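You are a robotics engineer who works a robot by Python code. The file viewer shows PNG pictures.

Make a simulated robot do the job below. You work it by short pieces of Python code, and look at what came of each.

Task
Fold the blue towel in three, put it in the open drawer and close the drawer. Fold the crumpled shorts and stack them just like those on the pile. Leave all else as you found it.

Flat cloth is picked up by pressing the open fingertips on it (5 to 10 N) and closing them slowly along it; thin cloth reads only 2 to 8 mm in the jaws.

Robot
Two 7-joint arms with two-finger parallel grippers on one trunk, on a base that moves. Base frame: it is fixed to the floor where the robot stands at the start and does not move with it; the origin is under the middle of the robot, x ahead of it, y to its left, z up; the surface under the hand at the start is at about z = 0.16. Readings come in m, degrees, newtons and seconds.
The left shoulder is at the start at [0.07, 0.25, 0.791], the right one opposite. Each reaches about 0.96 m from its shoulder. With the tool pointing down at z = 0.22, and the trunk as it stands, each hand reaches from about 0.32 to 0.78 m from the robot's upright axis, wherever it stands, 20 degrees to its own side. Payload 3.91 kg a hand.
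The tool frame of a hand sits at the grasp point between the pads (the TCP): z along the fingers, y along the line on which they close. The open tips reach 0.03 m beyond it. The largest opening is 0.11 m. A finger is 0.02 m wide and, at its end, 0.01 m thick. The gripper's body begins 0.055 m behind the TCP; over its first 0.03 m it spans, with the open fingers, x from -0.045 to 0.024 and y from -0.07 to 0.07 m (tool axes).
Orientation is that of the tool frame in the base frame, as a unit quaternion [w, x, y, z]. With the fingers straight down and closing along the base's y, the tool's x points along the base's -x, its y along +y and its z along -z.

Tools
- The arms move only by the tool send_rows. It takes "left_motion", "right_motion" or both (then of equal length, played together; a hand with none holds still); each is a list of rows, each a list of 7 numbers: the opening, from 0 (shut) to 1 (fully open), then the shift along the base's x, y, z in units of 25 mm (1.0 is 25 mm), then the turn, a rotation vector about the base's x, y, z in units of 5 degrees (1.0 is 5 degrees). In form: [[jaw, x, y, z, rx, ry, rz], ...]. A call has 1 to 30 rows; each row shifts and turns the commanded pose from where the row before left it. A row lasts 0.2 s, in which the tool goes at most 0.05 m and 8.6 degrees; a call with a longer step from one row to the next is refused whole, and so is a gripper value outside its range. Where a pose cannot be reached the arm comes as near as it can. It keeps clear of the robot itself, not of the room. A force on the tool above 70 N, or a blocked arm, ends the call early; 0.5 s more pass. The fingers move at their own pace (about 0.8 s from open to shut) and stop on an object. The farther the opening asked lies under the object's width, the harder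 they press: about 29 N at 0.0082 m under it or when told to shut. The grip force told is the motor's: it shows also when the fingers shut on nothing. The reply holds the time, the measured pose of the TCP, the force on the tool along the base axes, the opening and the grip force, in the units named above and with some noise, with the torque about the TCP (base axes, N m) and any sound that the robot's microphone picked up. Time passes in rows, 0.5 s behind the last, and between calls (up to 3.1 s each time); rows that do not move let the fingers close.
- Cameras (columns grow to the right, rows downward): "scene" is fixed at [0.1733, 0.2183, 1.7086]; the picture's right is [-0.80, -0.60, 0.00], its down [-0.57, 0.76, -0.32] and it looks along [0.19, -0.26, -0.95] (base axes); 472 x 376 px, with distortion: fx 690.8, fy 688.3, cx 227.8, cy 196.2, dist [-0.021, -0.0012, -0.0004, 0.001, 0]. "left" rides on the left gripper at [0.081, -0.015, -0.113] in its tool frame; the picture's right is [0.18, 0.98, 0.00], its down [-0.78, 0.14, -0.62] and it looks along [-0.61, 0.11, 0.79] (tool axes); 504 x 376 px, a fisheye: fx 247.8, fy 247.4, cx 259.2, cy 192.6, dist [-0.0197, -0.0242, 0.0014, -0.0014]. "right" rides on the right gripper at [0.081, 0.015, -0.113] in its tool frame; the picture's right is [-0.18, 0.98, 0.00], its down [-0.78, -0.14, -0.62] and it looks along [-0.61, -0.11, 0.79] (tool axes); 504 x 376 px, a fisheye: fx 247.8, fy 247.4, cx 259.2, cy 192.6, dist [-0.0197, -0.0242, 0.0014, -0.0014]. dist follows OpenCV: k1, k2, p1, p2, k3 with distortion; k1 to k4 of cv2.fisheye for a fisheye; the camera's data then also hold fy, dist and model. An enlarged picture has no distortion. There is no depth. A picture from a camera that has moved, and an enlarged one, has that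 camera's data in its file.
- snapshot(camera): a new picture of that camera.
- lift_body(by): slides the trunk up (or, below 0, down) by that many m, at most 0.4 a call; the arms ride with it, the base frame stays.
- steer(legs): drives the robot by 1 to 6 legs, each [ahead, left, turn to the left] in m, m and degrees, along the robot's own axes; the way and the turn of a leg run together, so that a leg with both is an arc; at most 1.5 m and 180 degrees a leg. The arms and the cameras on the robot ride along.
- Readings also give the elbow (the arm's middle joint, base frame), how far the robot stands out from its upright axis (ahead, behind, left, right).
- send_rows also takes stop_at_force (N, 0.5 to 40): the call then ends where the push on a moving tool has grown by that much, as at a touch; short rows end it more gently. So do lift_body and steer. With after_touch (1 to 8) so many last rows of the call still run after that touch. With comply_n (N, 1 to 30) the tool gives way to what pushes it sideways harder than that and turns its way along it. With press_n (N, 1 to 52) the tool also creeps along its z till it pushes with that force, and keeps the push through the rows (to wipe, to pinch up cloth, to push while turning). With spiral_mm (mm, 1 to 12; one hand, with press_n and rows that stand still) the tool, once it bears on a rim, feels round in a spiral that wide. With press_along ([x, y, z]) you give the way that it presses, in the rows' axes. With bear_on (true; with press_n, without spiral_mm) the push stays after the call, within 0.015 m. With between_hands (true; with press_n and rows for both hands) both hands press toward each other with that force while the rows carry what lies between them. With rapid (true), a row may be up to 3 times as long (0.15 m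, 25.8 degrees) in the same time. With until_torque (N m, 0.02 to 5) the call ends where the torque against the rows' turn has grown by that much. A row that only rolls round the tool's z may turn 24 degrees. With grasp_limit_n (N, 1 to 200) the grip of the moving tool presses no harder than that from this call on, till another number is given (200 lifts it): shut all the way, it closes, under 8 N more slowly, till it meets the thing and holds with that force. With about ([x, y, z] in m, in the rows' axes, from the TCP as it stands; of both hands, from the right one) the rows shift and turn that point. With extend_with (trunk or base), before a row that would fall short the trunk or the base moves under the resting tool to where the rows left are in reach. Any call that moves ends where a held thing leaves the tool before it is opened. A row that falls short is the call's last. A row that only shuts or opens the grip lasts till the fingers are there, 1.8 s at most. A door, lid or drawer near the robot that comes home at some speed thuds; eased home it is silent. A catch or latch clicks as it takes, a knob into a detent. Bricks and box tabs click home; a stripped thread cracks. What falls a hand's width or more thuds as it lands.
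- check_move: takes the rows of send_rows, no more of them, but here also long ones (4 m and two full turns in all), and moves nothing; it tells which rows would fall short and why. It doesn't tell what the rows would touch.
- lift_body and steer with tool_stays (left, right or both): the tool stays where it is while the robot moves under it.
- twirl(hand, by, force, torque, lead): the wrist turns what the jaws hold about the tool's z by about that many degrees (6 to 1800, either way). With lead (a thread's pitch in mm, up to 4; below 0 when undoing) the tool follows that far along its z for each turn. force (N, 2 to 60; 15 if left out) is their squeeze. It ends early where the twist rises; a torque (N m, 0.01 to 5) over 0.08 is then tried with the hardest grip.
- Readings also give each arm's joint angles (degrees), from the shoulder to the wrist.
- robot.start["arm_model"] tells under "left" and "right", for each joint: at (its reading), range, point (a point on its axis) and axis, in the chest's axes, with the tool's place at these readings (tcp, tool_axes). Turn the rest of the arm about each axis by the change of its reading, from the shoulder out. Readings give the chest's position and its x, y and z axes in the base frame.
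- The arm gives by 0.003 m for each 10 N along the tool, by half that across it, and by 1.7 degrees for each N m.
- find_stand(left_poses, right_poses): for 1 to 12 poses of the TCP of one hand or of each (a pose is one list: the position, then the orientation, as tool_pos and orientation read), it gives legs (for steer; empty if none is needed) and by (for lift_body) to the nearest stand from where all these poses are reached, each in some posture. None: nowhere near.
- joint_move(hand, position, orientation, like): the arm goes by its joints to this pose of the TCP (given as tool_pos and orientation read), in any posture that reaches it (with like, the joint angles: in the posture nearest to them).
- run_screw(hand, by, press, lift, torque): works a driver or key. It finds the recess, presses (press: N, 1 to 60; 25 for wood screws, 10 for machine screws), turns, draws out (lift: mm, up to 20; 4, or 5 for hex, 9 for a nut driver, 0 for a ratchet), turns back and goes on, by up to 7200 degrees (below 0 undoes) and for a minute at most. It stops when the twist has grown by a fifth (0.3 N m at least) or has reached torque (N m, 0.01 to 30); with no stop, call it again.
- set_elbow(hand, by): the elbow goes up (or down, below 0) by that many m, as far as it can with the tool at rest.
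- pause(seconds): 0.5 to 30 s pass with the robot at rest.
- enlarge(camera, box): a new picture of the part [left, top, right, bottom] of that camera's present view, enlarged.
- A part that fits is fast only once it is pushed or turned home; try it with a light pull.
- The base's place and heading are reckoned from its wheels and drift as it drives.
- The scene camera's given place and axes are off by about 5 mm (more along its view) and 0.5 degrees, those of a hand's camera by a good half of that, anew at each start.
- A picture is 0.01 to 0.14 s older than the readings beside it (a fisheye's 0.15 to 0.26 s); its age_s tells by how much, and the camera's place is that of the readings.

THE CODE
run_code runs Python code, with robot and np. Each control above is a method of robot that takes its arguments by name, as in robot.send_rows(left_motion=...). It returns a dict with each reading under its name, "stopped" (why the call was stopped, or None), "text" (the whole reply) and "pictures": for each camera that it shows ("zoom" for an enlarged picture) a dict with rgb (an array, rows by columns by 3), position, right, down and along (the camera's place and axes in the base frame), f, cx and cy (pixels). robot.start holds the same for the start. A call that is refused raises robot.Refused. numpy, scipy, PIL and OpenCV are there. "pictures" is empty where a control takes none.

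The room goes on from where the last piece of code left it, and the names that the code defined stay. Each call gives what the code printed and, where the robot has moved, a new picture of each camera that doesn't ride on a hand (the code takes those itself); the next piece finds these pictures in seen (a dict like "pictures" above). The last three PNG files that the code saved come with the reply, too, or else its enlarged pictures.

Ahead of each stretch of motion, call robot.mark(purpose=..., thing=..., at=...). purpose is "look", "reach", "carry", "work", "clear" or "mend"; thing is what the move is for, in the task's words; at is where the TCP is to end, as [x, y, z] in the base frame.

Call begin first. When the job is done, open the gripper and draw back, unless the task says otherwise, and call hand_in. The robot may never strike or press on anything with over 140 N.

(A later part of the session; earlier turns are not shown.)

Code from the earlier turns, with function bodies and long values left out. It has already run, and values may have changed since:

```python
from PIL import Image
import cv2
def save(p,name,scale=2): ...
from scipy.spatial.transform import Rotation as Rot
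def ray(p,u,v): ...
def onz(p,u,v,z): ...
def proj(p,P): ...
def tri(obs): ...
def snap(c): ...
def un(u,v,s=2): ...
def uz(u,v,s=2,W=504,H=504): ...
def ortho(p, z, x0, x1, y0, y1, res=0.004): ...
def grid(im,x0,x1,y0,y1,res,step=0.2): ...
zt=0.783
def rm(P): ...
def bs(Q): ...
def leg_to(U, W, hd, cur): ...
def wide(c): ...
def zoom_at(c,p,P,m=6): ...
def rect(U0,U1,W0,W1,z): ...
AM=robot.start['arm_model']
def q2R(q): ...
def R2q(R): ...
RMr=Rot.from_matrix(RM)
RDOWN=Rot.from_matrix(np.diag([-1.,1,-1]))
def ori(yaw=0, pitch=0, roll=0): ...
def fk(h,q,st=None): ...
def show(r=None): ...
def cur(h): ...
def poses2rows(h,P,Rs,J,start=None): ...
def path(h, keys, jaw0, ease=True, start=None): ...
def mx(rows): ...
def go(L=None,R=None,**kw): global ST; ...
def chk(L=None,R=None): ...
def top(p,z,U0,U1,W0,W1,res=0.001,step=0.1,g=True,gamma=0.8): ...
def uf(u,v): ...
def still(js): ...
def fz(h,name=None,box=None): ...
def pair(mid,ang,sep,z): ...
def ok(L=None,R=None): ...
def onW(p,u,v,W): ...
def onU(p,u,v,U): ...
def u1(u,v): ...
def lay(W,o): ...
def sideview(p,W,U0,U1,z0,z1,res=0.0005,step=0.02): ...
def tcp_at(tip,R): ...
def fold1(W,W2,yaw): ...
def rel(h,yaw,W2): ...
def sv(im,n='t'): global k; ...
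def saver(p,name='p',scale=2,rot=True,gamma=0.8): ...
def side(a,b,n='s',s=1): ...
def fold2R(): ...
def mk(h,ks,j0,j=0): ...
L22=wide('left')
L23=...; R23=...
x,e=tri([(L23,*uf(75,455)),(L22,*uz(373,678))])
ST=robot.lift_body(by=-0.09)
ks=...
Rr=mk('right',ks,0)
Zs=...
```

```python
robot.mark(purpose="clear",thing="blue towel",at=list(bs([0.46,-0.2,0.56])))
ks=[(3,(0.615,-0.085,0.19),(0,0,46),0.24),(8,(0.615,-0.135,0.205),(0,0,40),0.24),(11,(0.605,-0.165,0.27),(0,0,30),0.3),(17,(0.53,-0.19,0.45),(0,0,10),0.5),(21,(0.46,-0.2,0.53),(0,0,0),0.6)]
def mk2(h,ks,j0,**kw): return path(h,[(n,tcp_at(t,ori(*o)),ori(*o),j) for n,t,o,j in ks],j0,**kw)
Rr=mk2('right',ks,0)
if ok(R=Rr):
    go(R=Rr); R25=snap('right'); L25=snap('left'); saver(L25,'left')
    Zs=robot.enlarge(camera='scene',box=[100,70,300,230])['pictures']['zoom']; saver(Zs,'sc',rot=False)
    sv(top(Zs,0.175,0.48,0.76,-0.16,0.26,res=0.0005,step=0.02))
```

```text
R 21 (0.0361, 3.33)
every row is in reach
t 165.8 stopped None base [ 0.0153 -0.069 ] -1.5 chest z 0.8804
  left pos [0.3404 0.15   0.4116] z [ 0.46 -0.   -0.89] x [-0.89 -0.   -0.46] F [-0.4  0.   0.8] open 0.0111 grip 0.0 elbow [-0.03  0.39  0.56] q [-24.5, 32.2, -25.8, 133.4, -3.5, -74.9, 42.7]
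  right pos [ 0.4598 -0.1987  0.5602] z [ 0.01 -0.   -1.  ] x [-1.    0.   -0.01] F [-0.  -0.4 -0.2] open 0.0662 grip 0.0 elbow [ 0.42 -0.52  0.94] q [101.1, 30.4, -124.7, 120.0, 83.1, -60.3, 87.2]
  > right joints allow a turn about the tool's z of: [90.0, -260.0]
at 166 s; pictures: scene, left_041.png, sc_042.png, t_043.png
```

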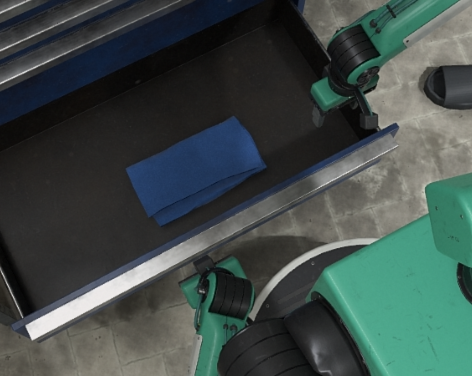

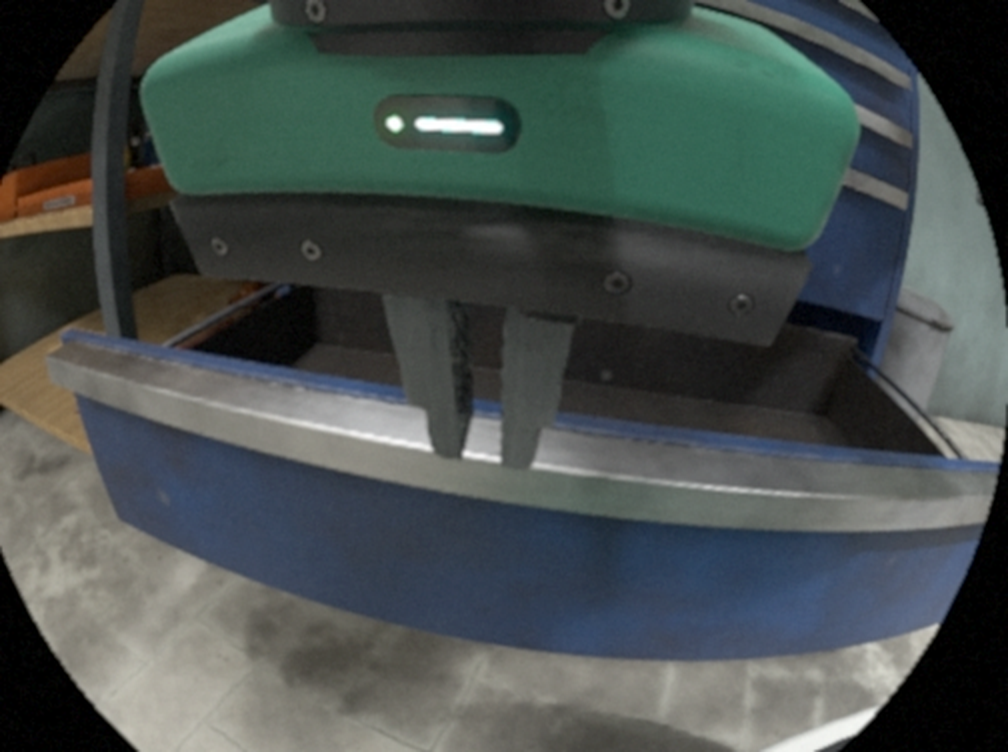

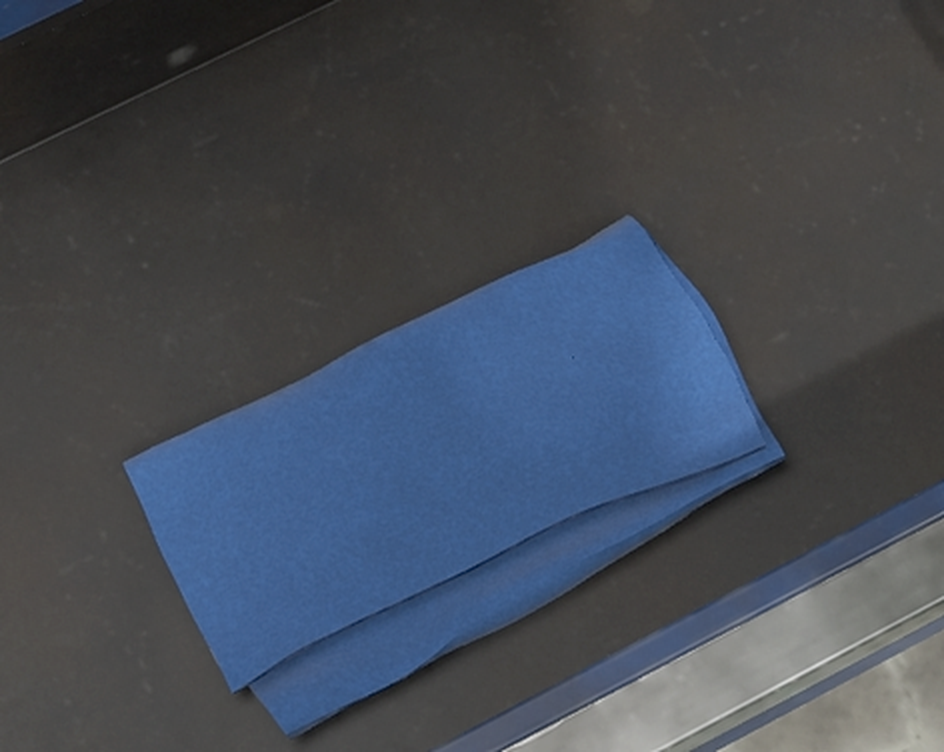

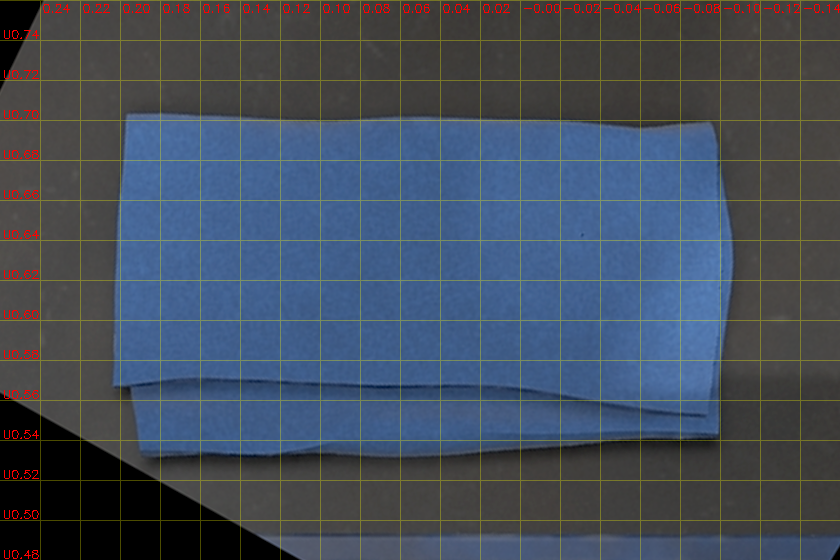

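```python
for U in (0.385,0.395,0.405):
    print(U,[onU(p,*uf(*uv),U).round(3) for p,uv in ((L25,(490,460)),(L23,(490,591)),(L25,(490,501)),(L23,(490,619)))])
x,e=tri([(L23,*uf(75,455)),(L25,*uf(48,356))]); print('handle L',rm(x),e)
x,e=tri([(L23,*uf(86,425)),(L25,*uf(62,334))]); print('front L',rm(x),e)
for U in (0.80,0.81,0.82): print(onU(L25,*uf(880,197),U))
print(onU(R25,*uf(500,300),0.85))
saver(R25,'right')
```

```text
0.385 [array([0.385, 0.152, 0.353]), array([0.385, 0.144, 0.36 ]), array([0.385, 0.15 , 0.331]), array([0.385, 0.142, 0.334])]
0.395 [array([0.395, 0.153, 0.346]), array([0.395, 0.144, 0.348]), array([0.395, 0.151, 0.322]), array([0.395, 0.142, 0.321])]
0.405 [array([0.405, 0.154, 0.339]), array([0.405, 0.145, 0.335]), array([0.405, 0.151, 0.314]), array([0.405, 0.142, 0.307])]
handle L [0.3991 0.4995 0.343 ] [0.0007, 0.0007]
front L [0.4382 0.5301 0.343 ] [0.0009, 0.0009]
[ 0.8    -0.2895  0.5289]
[ 0.81   -0.2968  0.5299]
[ 0.82   -0.3041  0.5308]
[ 0.85   -0.2888  0.2059]
at 166 s; pictures: right_044.png
```

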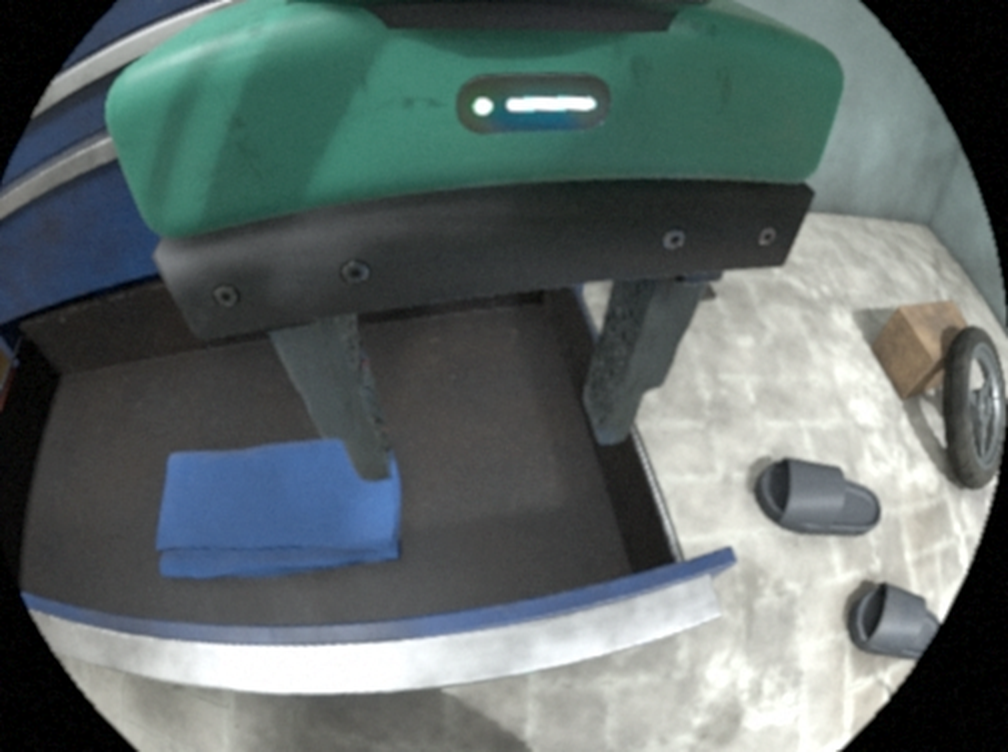

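```python
robot.mark(purpose="work",thing="drawer",at=list(bs([0.79,0.12,0.346])))
ks=[(6,(0.372,0.13,0.328),(0,-35,0),0.1),(10,(0.405,0.125,0.327),(0,-37,0),0.1),(24,(0.70,0.122,0.327),(0,-48,0),0.1),(29,(0.755,0.122,0.327),(0,-50,0),0.1)]
Lr=mk2('left',ks,0.1)
if ok(L=Lr):
    go(L=Lr); L26=snap('left'); saver(L26,'left')
```

```text
L 29 (0.0251, 1.22)
every row is in reach
t 171.9 stopped None base [ 0.0153 -0.069 ] -1.5 chest z 0.8803
  left pos [0.731  0.122  0.3459] z [ 0.77  0.   -0.64] x [-0.64  0.01 -0.77] F [-3.5 -0.5  1. ] open 0.0111 grip 0.1 elbow [0.24 0.26 0.52] q [20.5, 13.7, -28.9, 72.3, -6.9, -40.7, 37.4]
  right pos [ 0.4599 -0.199   0.5602] z [ 0.01 -0.   -1.  ] x [-1.    0.   -0.01] F [-0.  -0.7 -0.3] open 0.0662 grip 0.1 elbow [ 0.42 -0.52  0.94] q [101.2, 30.5, -124.7, 120.2, 83.0, -60.3, 87.3]
  > left joints allow a turn about the tool's z of: [310.0, -90.0]
at 172 s; pictures: scene, left_045.png
```

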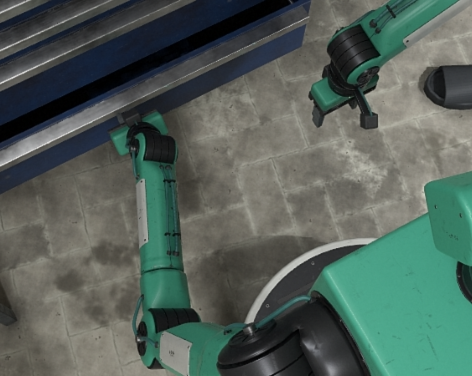

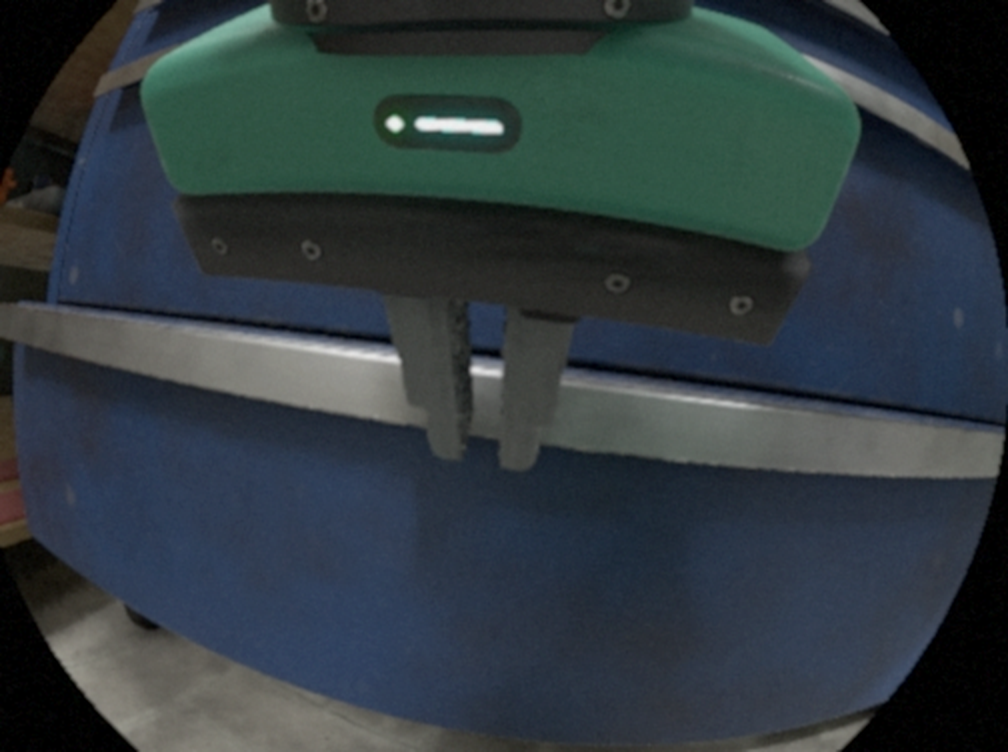

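```python
Lr=mk2('left',[(14,(0.84,0.122,0.329),(0,-50,0),0.1)],0.1,ease=False)
if ok(L=Lr):
    go(L=Lr,stop_at_force=16); L27=snap('left'); saver(L27,'left')
    Zs=robot.enlarge(camera='scene',box=[200,0,340,100])['pictures']['zoom']; saver(Zs,'sc',rot=False)
```

```text
L 14 (0.0061, 0.03)
every row is in reach
t 174.9 stopped stopped in row 10 (left hand): the force on the tool changed by as much as was asked; the commanded pose now lies on the row's line, as far along as the tool got base [ 0.0155 -0.0691] -1.5 chest z 0.8809
  left pos [0.7797 0.1211 0.3476] z [ 0.77  0.   -0.64] x [-0.64 -0.   -0.77] F [-5.   0.3  2.5] open 0.0111 grip 0.1 elbow [0.29 0.25 0.54] q [27.9, 11.6, -30.1, 61.3, -4.6, -37.1, 36.7]
  right pos [ 0.4598 -0.1991  0.5603] z [ 0.01 -0.   -1.  ] x [-1.    0.   -0.01] F [-0.1 -0.5  0. ] open 0.0662 grip 0.1 elbow [ 0.42 -0.52  0.94] q [101.1, 30.4, -124.7, 120.2, 82.9, -60.3, 87.4]
  > left joints allow a turn about the tool's z of: [310.0, -100.0]
  > heard: click
  > stopped in row 10 (left hand): the force on the tool changed by as much as was asked; the commanded pose now lies on the row's line, as far along as the tool got
at 175 s; pictures: scene, left_046.png, sc_047.png
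```

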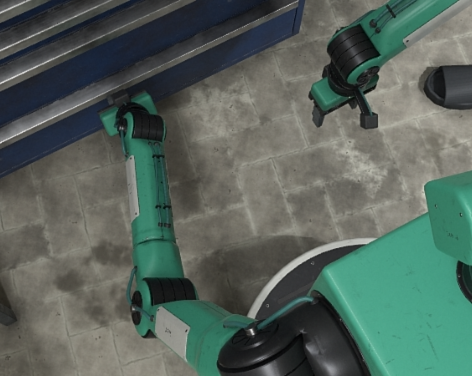

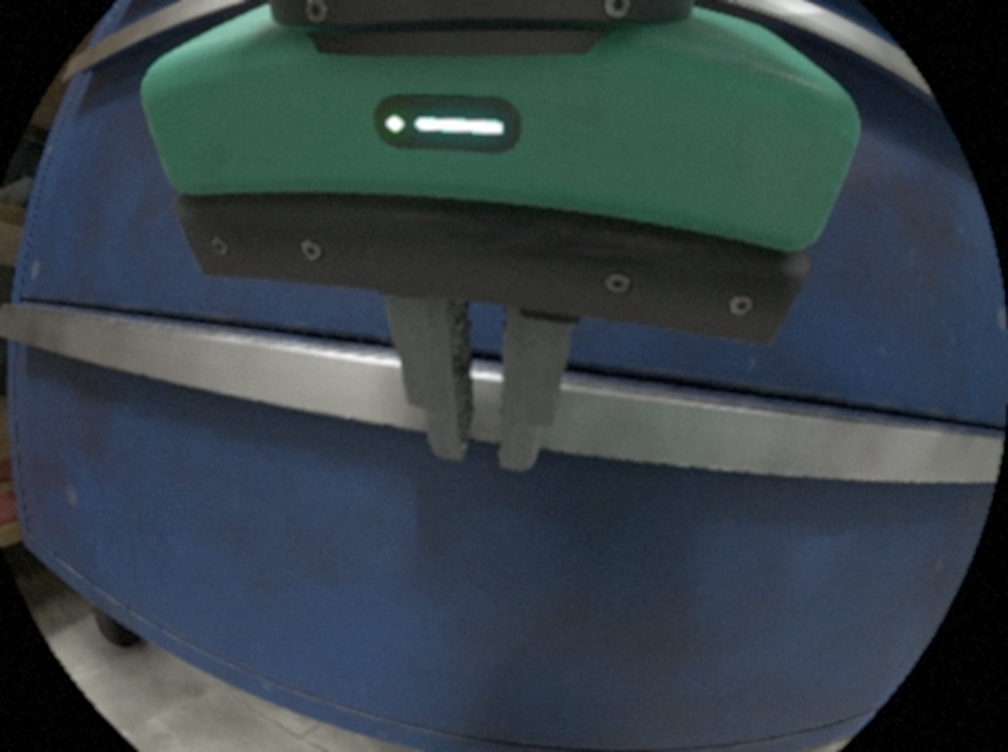

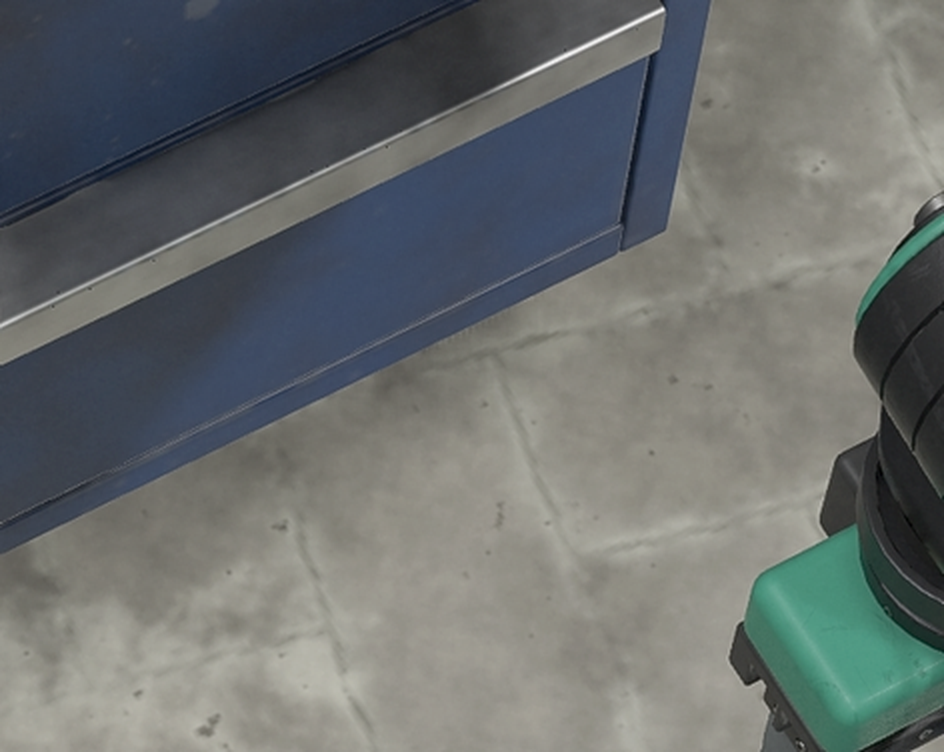

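```python
robot.mark(purpose="clear",thing="drawer",at=list(bs([0.53,0.13,0.50])))
Lr=mk2('left',[(4,(0.75,0.122,0.345),(0,-48,0),0.1),(13,(0.54,0.13,0.47),(0,-15,0),0.7)],0.1)
if ok(L=Lr):
    go(L=Lr)
    Zs=robot.enlarge(camera='scene',box=[0,0,340,200])['pictures']['zoom']; saver(Zs,'sc',rot=False)
    if rm(ST['left_elbow'])[1]<0.42:
        robot.mark(purpose="reach",thing="crumpled shorts",at=list(bs([0.5,0.97,1.08])))
        ST=robot.lift_body(by=0.4); ST=robot.lift_body(by=0.18); show(); print(ST['stands out'])
```

```text
L 13 (0.0358, 3.67)
every row is in reach
t 178.6 stopped None base [ 0.0153 -0.069 ] -1.5 chest z 0.881
  left pos [0.5331 0.1315 0.4991] z [ 0.26 -0.01 -0.97] x [-0.97 -0.   -0.26] F [-0.5 -0.1  0.5] open 0.0766 grip 0.1 elbow [0.21 0.33 0.53] q [15.3, 23.3, -24.7, 116.1, 21.7, -104.9, 34.0]
  right pos [ 0.4598 -0.1989  0.5602] z [ 0.01 -0.   -1.  ] x [-1.    0.   -0.01] F [ 0.1 -0.5 -0.2] open 0.0662 grip 0.0 elbow [ 0.42 -0.52  0.94] q [101.1, 30.4, -124.7, 120.1, 82.9, -60.3, 87.3]
  > left joints allow a turn about the tool's z of: [250.0, -110.0]
t 186.8 stopped None base [ 0.0153 -0.069 ] -1.5 chest z 1.4602
  left pos [0.5345 0.1308 1.0777] z [ 0.26 -0.01 -0.97] x [-0.97 -0.   -0.26] F [-0.8  0.1  0.4] open 0.0766 grip 0.0 elbow [0.21 0.33 1.11] q [15.5, 23.8, -25.3, 116.3, 22.1, -104.7, 34.6]
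  right pos [ 0.4607 -0.1995  1.1395] z [ 0.01 -0.   -1.  ] x [-1.    0.   -0.01] F [ 0.2 -0.4 -0.3] open 0.0662 grip 0.1 elbow [ 0.42 -0.52  1.52] q [101.1, 30.5, -124.8, 120.3, 82.8, -60.3, 87.5]
[0.54, 0.29, 0.48, 0.52]
at 187 s; pictures: scene, sc_048.png
```

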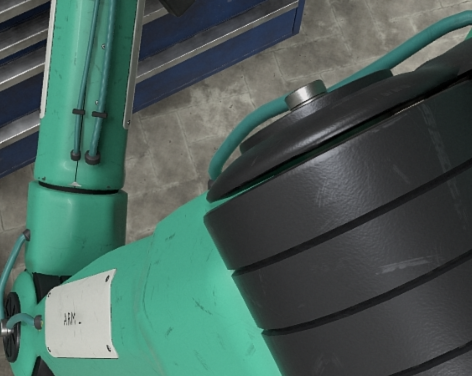

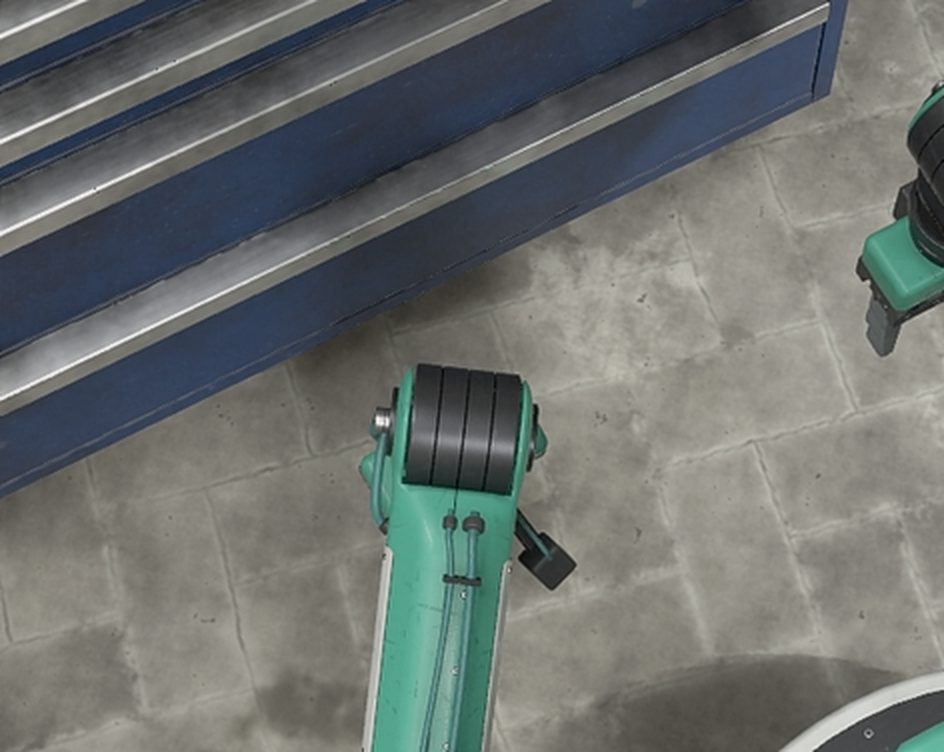

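```python
leg=leg_to(0.10,0.57,-24+25,ST['robot x, y, heading']); print(leg)
ST=robot.steer(legs=[leg]); show()
L30=snap('left'); R30=snap('right'); L30w=wide('left'); R30w=wide('right')
saver(L30,'left'); saver(R30,'right')
sv(top(L30w,zt,0.2,1.2,0.45,1.4,res=0.001,step=0.1))
```

```text
[0.2149663192020373, 0.6138624518850647, 26.5]
t 191.0 stopped None base [0.1041 0.5781] 24.8 chest z 1.4604
  left pos [0.4844 0.9866 1.079 ] z [ 0.24  0.11 -0.97] x [-0.87 -0.43 -0.26] F [-0.5 -0.3  0.7] open 0.0766 grip 0.1 elbow [0.1  1.02 1.11] q [15.5, 23.8, -25.2, 116.3, 22.2, -104.8, 34.6]
  right pos [0.5648 0.658  1.1403] z [ 0.01  0.   -1.  ] x [-0.9  -0.44 -0.01] F [ 0.3 -0.3 -0.4] open 0.0662 grip 0.1 elbow [0.67 0.35 1.52] q [101.2, 30.5, -124.7, 120.4, 82.9, -60.3, 87.5]
at 191 s; pictures: scene, left_049.png, right_050.png, t_051.png
```

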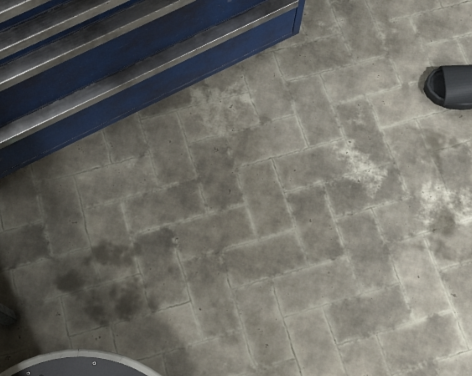

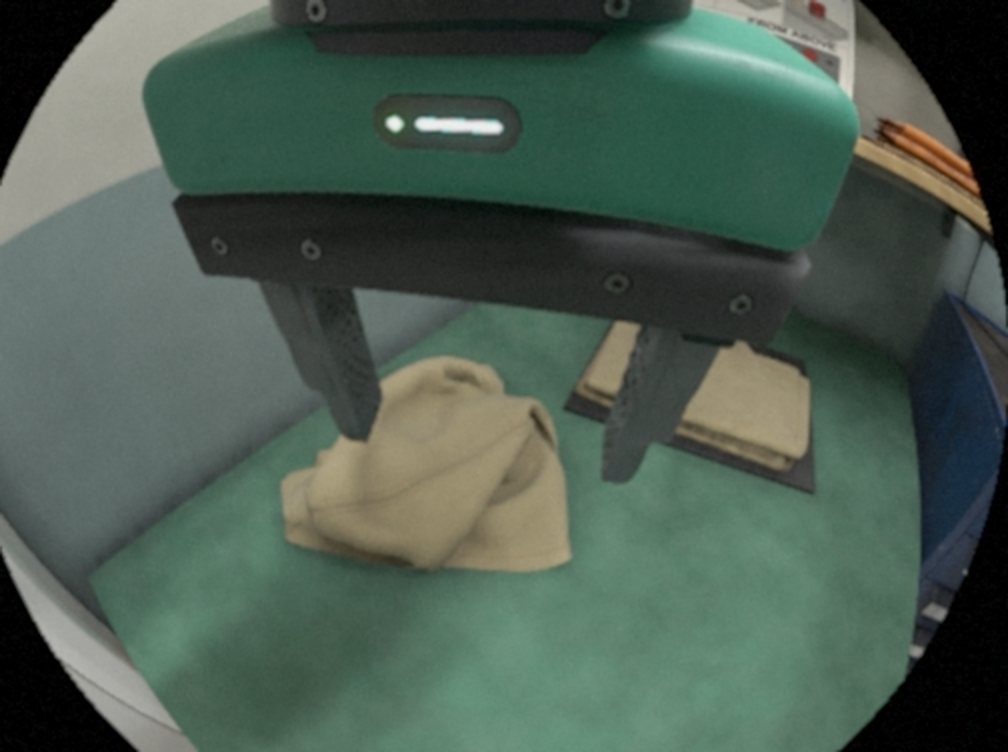

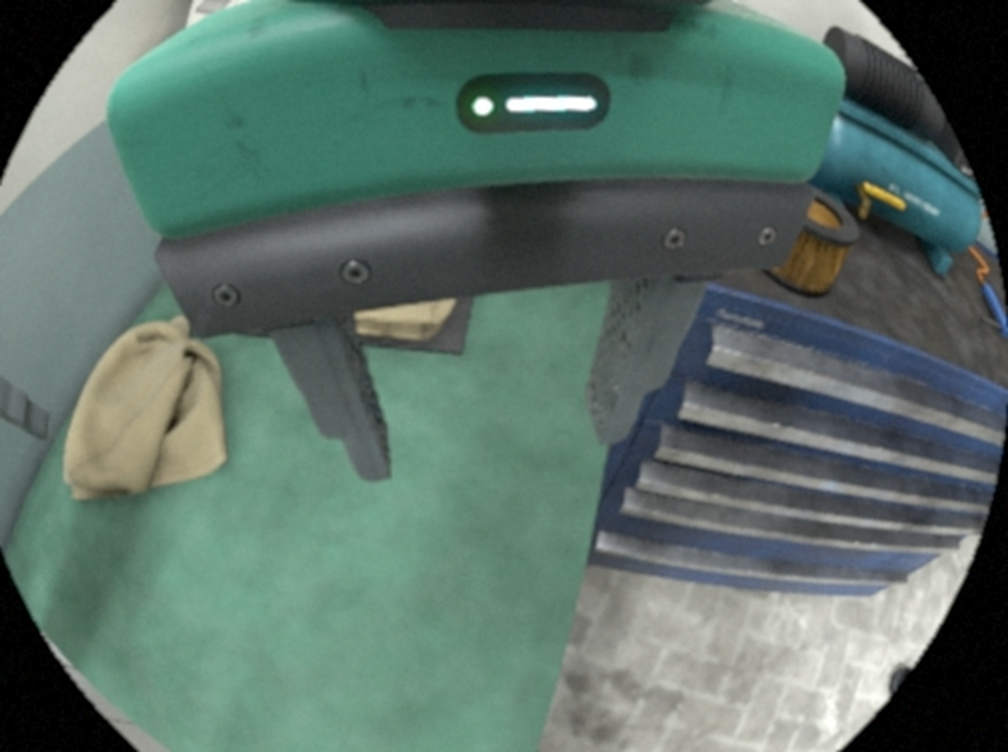

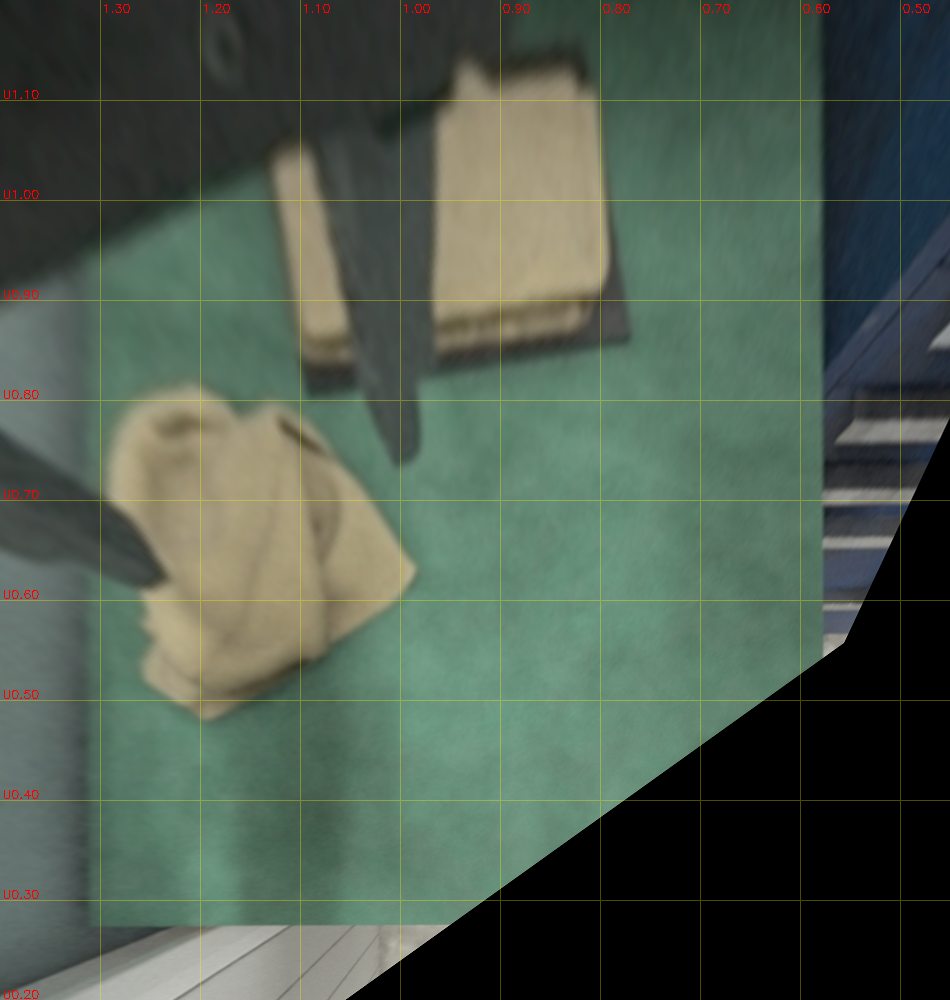

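```python
def enh(p,name,scale=2,rot=True):
    a=p['rgb'].astype(np.float32)
    lab=cv2.cvtColor(p['rgb'],cv2.COLOR_RGB2LAB)
    lab[...,0]=cv2.createCLAHE(2.5,(4,4)).apply(lab[...,0])
    im=Image.fromarray(cv2.cvtColor(lab,cv2.COLOR_LAB2RGB)); im=im.resize((im.width*scale,im.height*scale),Image.LANCZOS)
    if rot: im=im.rotate(180)
    sv(np.array(im),name)
def zb(c,x0,y0,x1,y1):
    # box given in the doubled, turned picture
    return robot.enlarge(camera=c,box=[int(504-x1/2),int(376-y1/2),int(504-x0/2),int(376-y0/2)])['pictures']['zoom']
A1=zb('left',275,330,585,600); enh(A1,'a')
A2=zb('right',55,305,240,505); enh(A2,'b')
A3=zb('left',650,320,830,500); enh(A3,'c')
```

```text
at 191 s; pictures: a_052.png, b_053.png, c_054.png
```

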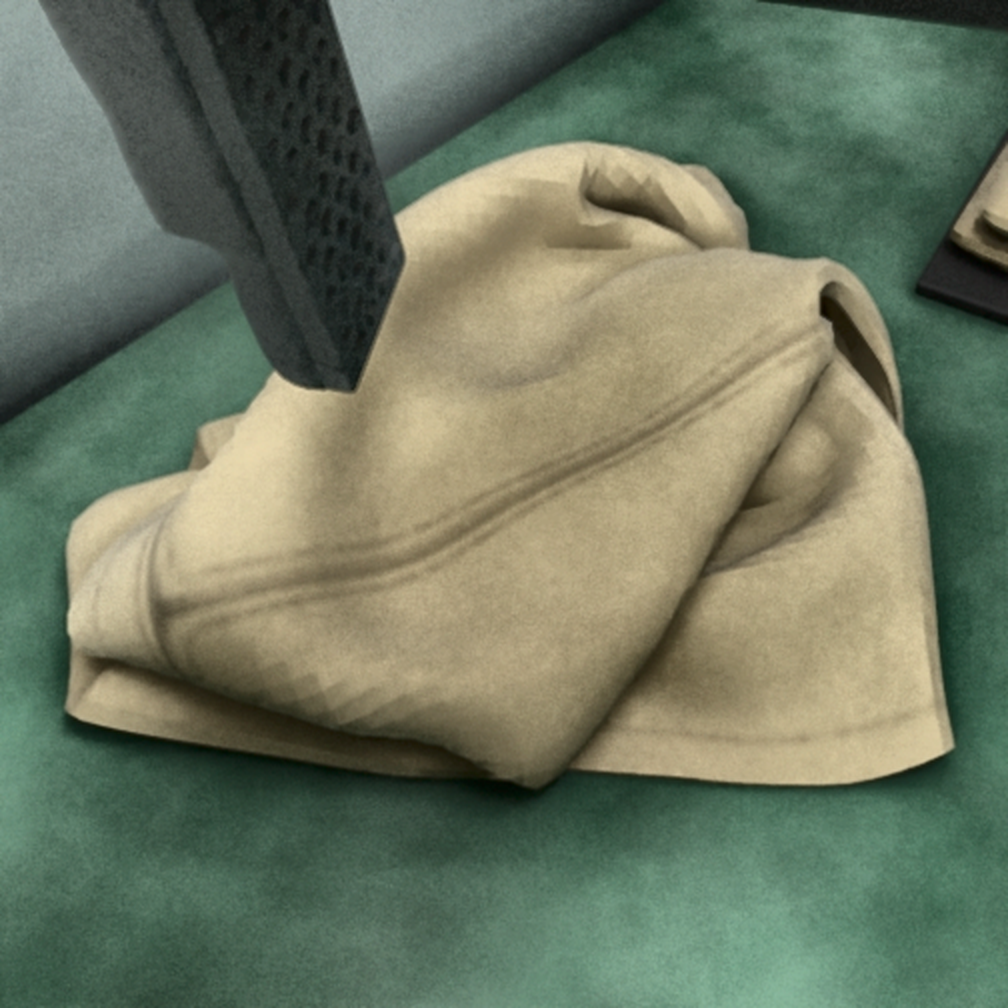

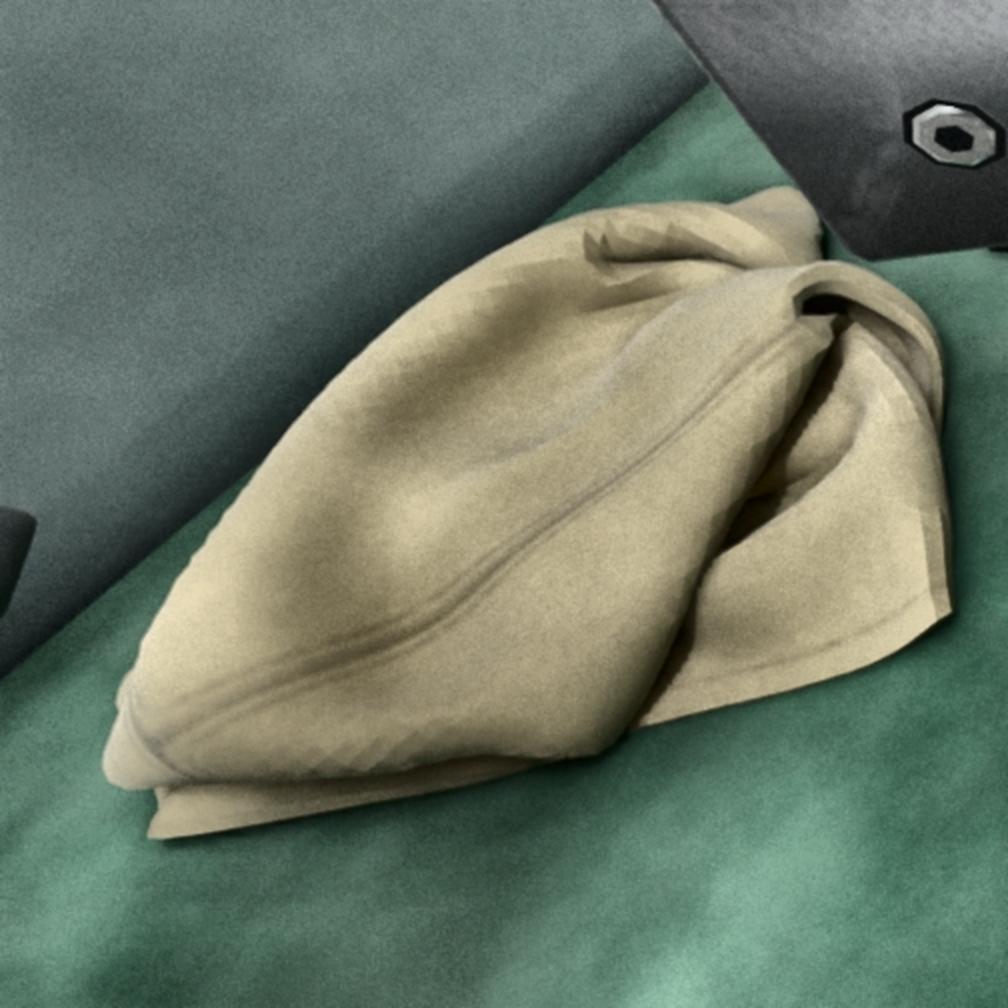

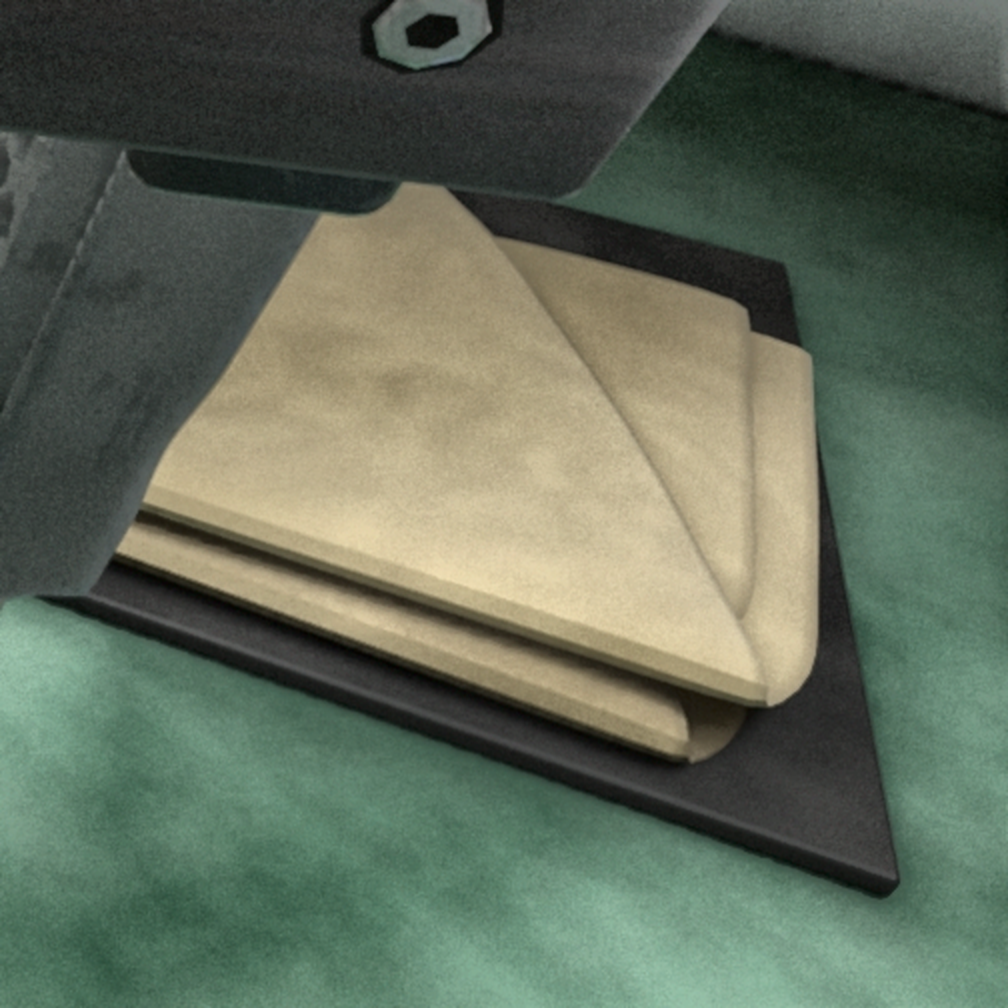

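```python
for n,a,b in [('seam/waistband',(163,617),(165,752)),('crotch',(826,322),(832,320)),('hem inner corner',(955,748),(951,612)),('hem outer corner',(65,712),(147,838)),('apex',(545,785),(603,752)),('dimple',(585,175),(585,245)),('waist tip',(70,630),(105,770))]:
    x,e=tri([(A1,*uz(*a)),(A2,*uz(*b))]); print(n,rm(x),e)
A4=zb('left',272,440,400,570); enh(A4,'a')
for p,uvs in ((L30,[(92,578),(915,640),(908,365),(818,490),(565,408)]),(R30,[(540,745),(598,520),(463,353)])):
    for uv in uvs: print(uv,rm(onz(p,*uf(*uv),zt)))
enh(L30w,'w')
```

```text
seam/waistband [0.4943 1.1534 0.8512] [0.0016, 0.0016]
crotch [0.7111 1.0868 0.8367] [0.0012, 0.0012]
hem inner corner [0.6206 0.9816 0.8001] [0.0015, 0.0015]
hem outer corner [0.4712 1.1743 0.8166] [0.0014, 0.0014]
apex [0.5387 1.0639 0.8042] [0.0022, 0.0022]
dimple [0.7034 1.1886 0.8576] [0.0011, 0.0011]
waist tip [0.4829 1.1797 0.8389] [0.0007, 0.0007]
(92, 578) [0.2794 1.3051 0.783 ]
(915, 640) [0.7176 0.5713 0.783 ]
(908, 365) [1.3604 0.565  0.783 ]
(818, 490) [0.8702 0.7653 0.783 ]
(565, 408) [0.8059 1.0916 0.783 ]
(540, 745) [0.4439 0.5745 0.783 ]
(598, 520) [0.6806 0.5739 0.783 ]
(463, 353) [0.8526 0.7711 0.783 ]
at 191 s; pictures: a_055.png, w_056.png
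```

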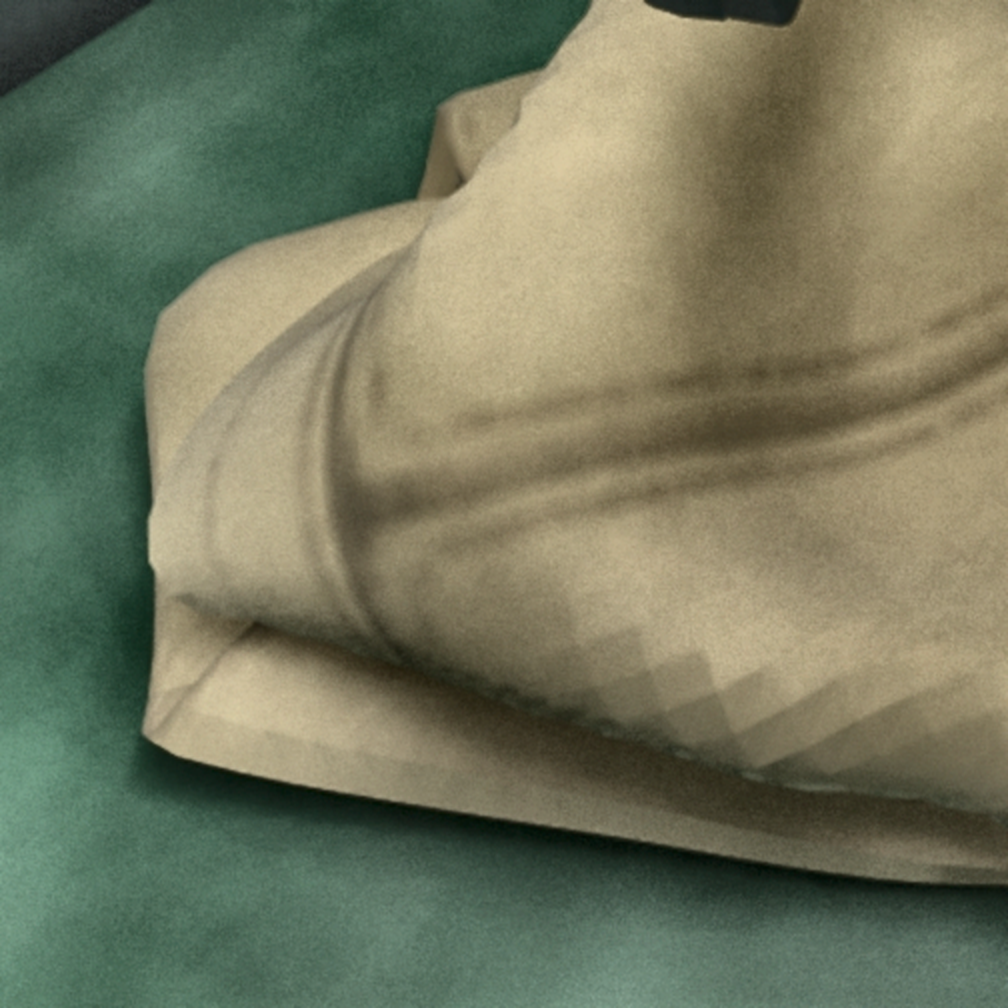

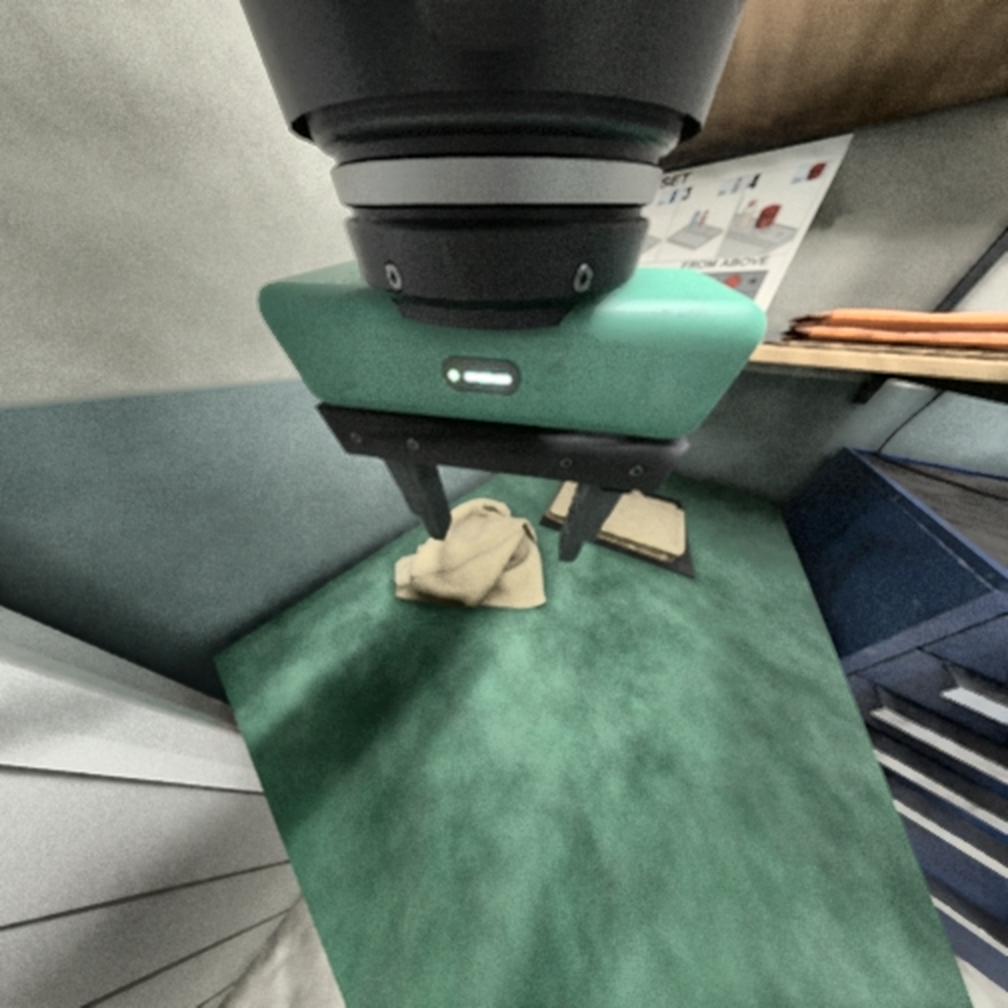

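```python
def ikstep(h,q,P,R,st,it=12):
    q=np.array(q,float); lim=np.array(AM[h]['range'])
    for i in range(it):
        p,a,t,Rt=fk(h,q,st)
        e=np.r_[P-t,(Rot.from_matrix(R@Rt.T)).as_rotvec()*0.3]
        if np.linalg.norm(e)<2e-4: break
        J=np.vstack([np.cross(a,t-p).T,a.T*0.3])
        dq=J.T@np.linalg.solve(J@J.T+1e-5*np.eye(6),e)
        q=np.clip(q+np.degrees(dq),lim[:,0],lim[:,1])
    return q,np.linalg.norm(e)
def sim(h,rows,st=None,q=None,every=4,pr=True):
    st=st or ST; q=np.array(q if q is not None else st[h+'_joint angles'],float)
    p,a,P,R=fk(h,q,st); out=[]
    for i,r in enumerate(rows):
        P=P+np.array(r[1:4])*0.025; R=Rot.from_rotvec(np.radians(np.array(r[4:])*5)).as_matrix()@R
        q,e=ikstep(h,q,P,R,st); p,a,t,Rt=fk(h,q,st); out.append(rm(p))
        if pr and (i%every==every-1 or i==len(rows)-1): print(' ',h,i+1,'elbow',rm(p[3]).round(2),'wrist',rm(p[5]).round(2),q.round(0),round(e,4))
    return out
KN=np.array([0.145,1.168,1.034])
def doorclear(out):
    m=9;mk_=9
    for p in out:
        for a,b,rad in ((p[1],p[3],0.07),(p[3],p[5],0.06)):
            for s in np.linspace(0,1,12):
                x=a+(b-a)*s
                d=np.hypot(max(0,x[0]-0.25),max(0,1.2-x[1])); d=min(d,1.315-x[1])
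                m=min(m,d-rad); mk_=min(mk_,np.linalg.norm(x-KN)-rad-0.035)
    return round(m,3),round(mk_,3)
def orit(yaw,tilt):
    # fingers lean by tilt toward the hand's own forward direction (away from the camera)
    return RMr*Rot.from_euler('z',yaw,degrees=True)*Rot.from_euler('y',-tilt,degrees=True)*RDOWN
o=orit(-30,10)
Lr=path('left',[(12,tcp_at([0.475,1.165,0.90],o),o,0.8),(16,tcp_at([0.495,1.16,0.823],o),o,0.8)],0.7)
chk(L=Lr); print(doorclear(sim('left',Lr)))
```

```text
L 16 (0.0272, 4.71)
every row is in reach
  left 4 elbow [0.08 1.07 1.13] wrist [0.44 1.03 1.24] [ 16.  31. -24. 111.  33. -96.  15.] 0.0
  left 8 elbow [0.07 1.1  1.16] wrist [0.43 1.13 1.18] [ 17.  38. -25.  96.  44. -84. -13.] 0.0
  left 12 elbow [0.08 1.11 1.17] wrist [0.44 1.18 1.12] [ 21.  39. -29.  80.  50. -76. -41.] 0.0
  left 16 elbow [0.12 1.08 1.15] wrist [0.46 1.18 1.04] [ 23.  32. -32.  65.  48. -68. -46.] 0.0002
(np.float64(-0.004), np.float64(0.028))
at 191 s; pictures: scene
```

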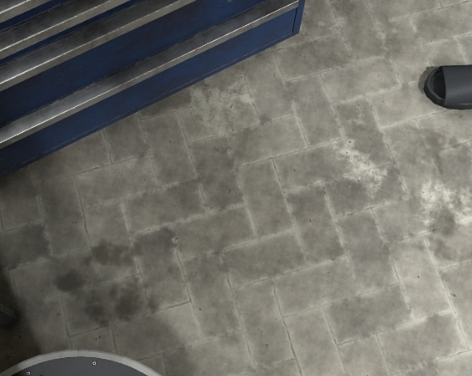

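```python
def nulltuck(h,by,st=None,q=None):
    st=st or ST; q=np.array(q if q is not None else st[h+'_joint angles'],float); p,a,P,R=fk(h,q,st); z0=p[3][2]; lim=np.array(AM[h]['range'])
    for i in range(200):
        p,a,t,Rt=fk(h,q,st)
        if (p[3][2]-z0)/by>=1: break
        J=np.vstack([np.cross(a,t-p).T,a.T]); n=np.linalg.svd(J)[2][-1]
        dz=sum(np.cross(a[j],p[3]-p[j])[2]*n[j] for j in range(3))
        if abs(dz)<0.01: break
        q2,e=ikstep(h,q+np.sign(dz*by)*n*1.0,P,R,st)
        if e>1e-3: break
        q=q2
    return q
qt=nulltuck('left',-0.035); print(qt.round(0),rm(fk('left',qt,ST)[0][3]))
o=orit(-28,0)
Lr=path('left',[(6,tcp_at([0.51,1.08,0.95],orit(0,6)),orit(0,6),0.8),(12,tcp_at([0.492,1.158,0.895],o),o,0.8),(16,tcp_at([0.495,1.158,0.823],o),o,0.8)],0.7)
print(doorclear(sim('left',Lr))); print(doorclear(sim('left',Lr,q=qt)))
```

```text
[  10.    9.  -12.  116.    8. -109.   17.] [0.1226 0.923  1.0739]
  left 4 elbow [0.11 1.06 1.13] wrist [0.47 1.04 1.21] [ 19.  29. -27. 101.  32. -95.  13.] 0.0
  left 8 elbow [0.12 1.09 1.15] wrist [0.49 1.11 1.15] [ 24.  32. -30.  85.  39. -88. -12.] 0.0
  left 12 elbow [0.13 1.1  1.17] wrist [0.49 1.16 1.12] [ 27.  35. -35.  75.  43. -84. -34.] 0.0
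  left 16 elbow [0.15 1.08 1.15] wrist [0.49 1.16 1.04] [ 28.  30. -37.  63.  41. -75. -39.] 0.0001
(np.float64(0.017), np.float64(0.041))
  left 4 elbow [0.12 0.97 1.09] wrist [0.47 1.04 1.21] [  14.   15.  -12.  101.   19. -102.   -1.] 0.0
  left 8 elbow [0.13 1.02 1.11] wrist [0.49 1.11 1.15] [ 19.  22. -15.  85.  27. -95. -22.] 0.0
  left 12 elbow [0.13 1.05 1.13] wrist [0.49 1.16 1.12] [ 22.  26. -19.  75.  31. -90. -43.] 0.0
  left 16 elbow [0.15 1.04 1.13] wrist [0.49 1.16 1.04] [ 23.  23. -21.  63.  29. -80. -46.] 0.0001
(np.float64(0.049), np.float64(0.046))
at 191 s; pictures: none, as the robot has not moved
```

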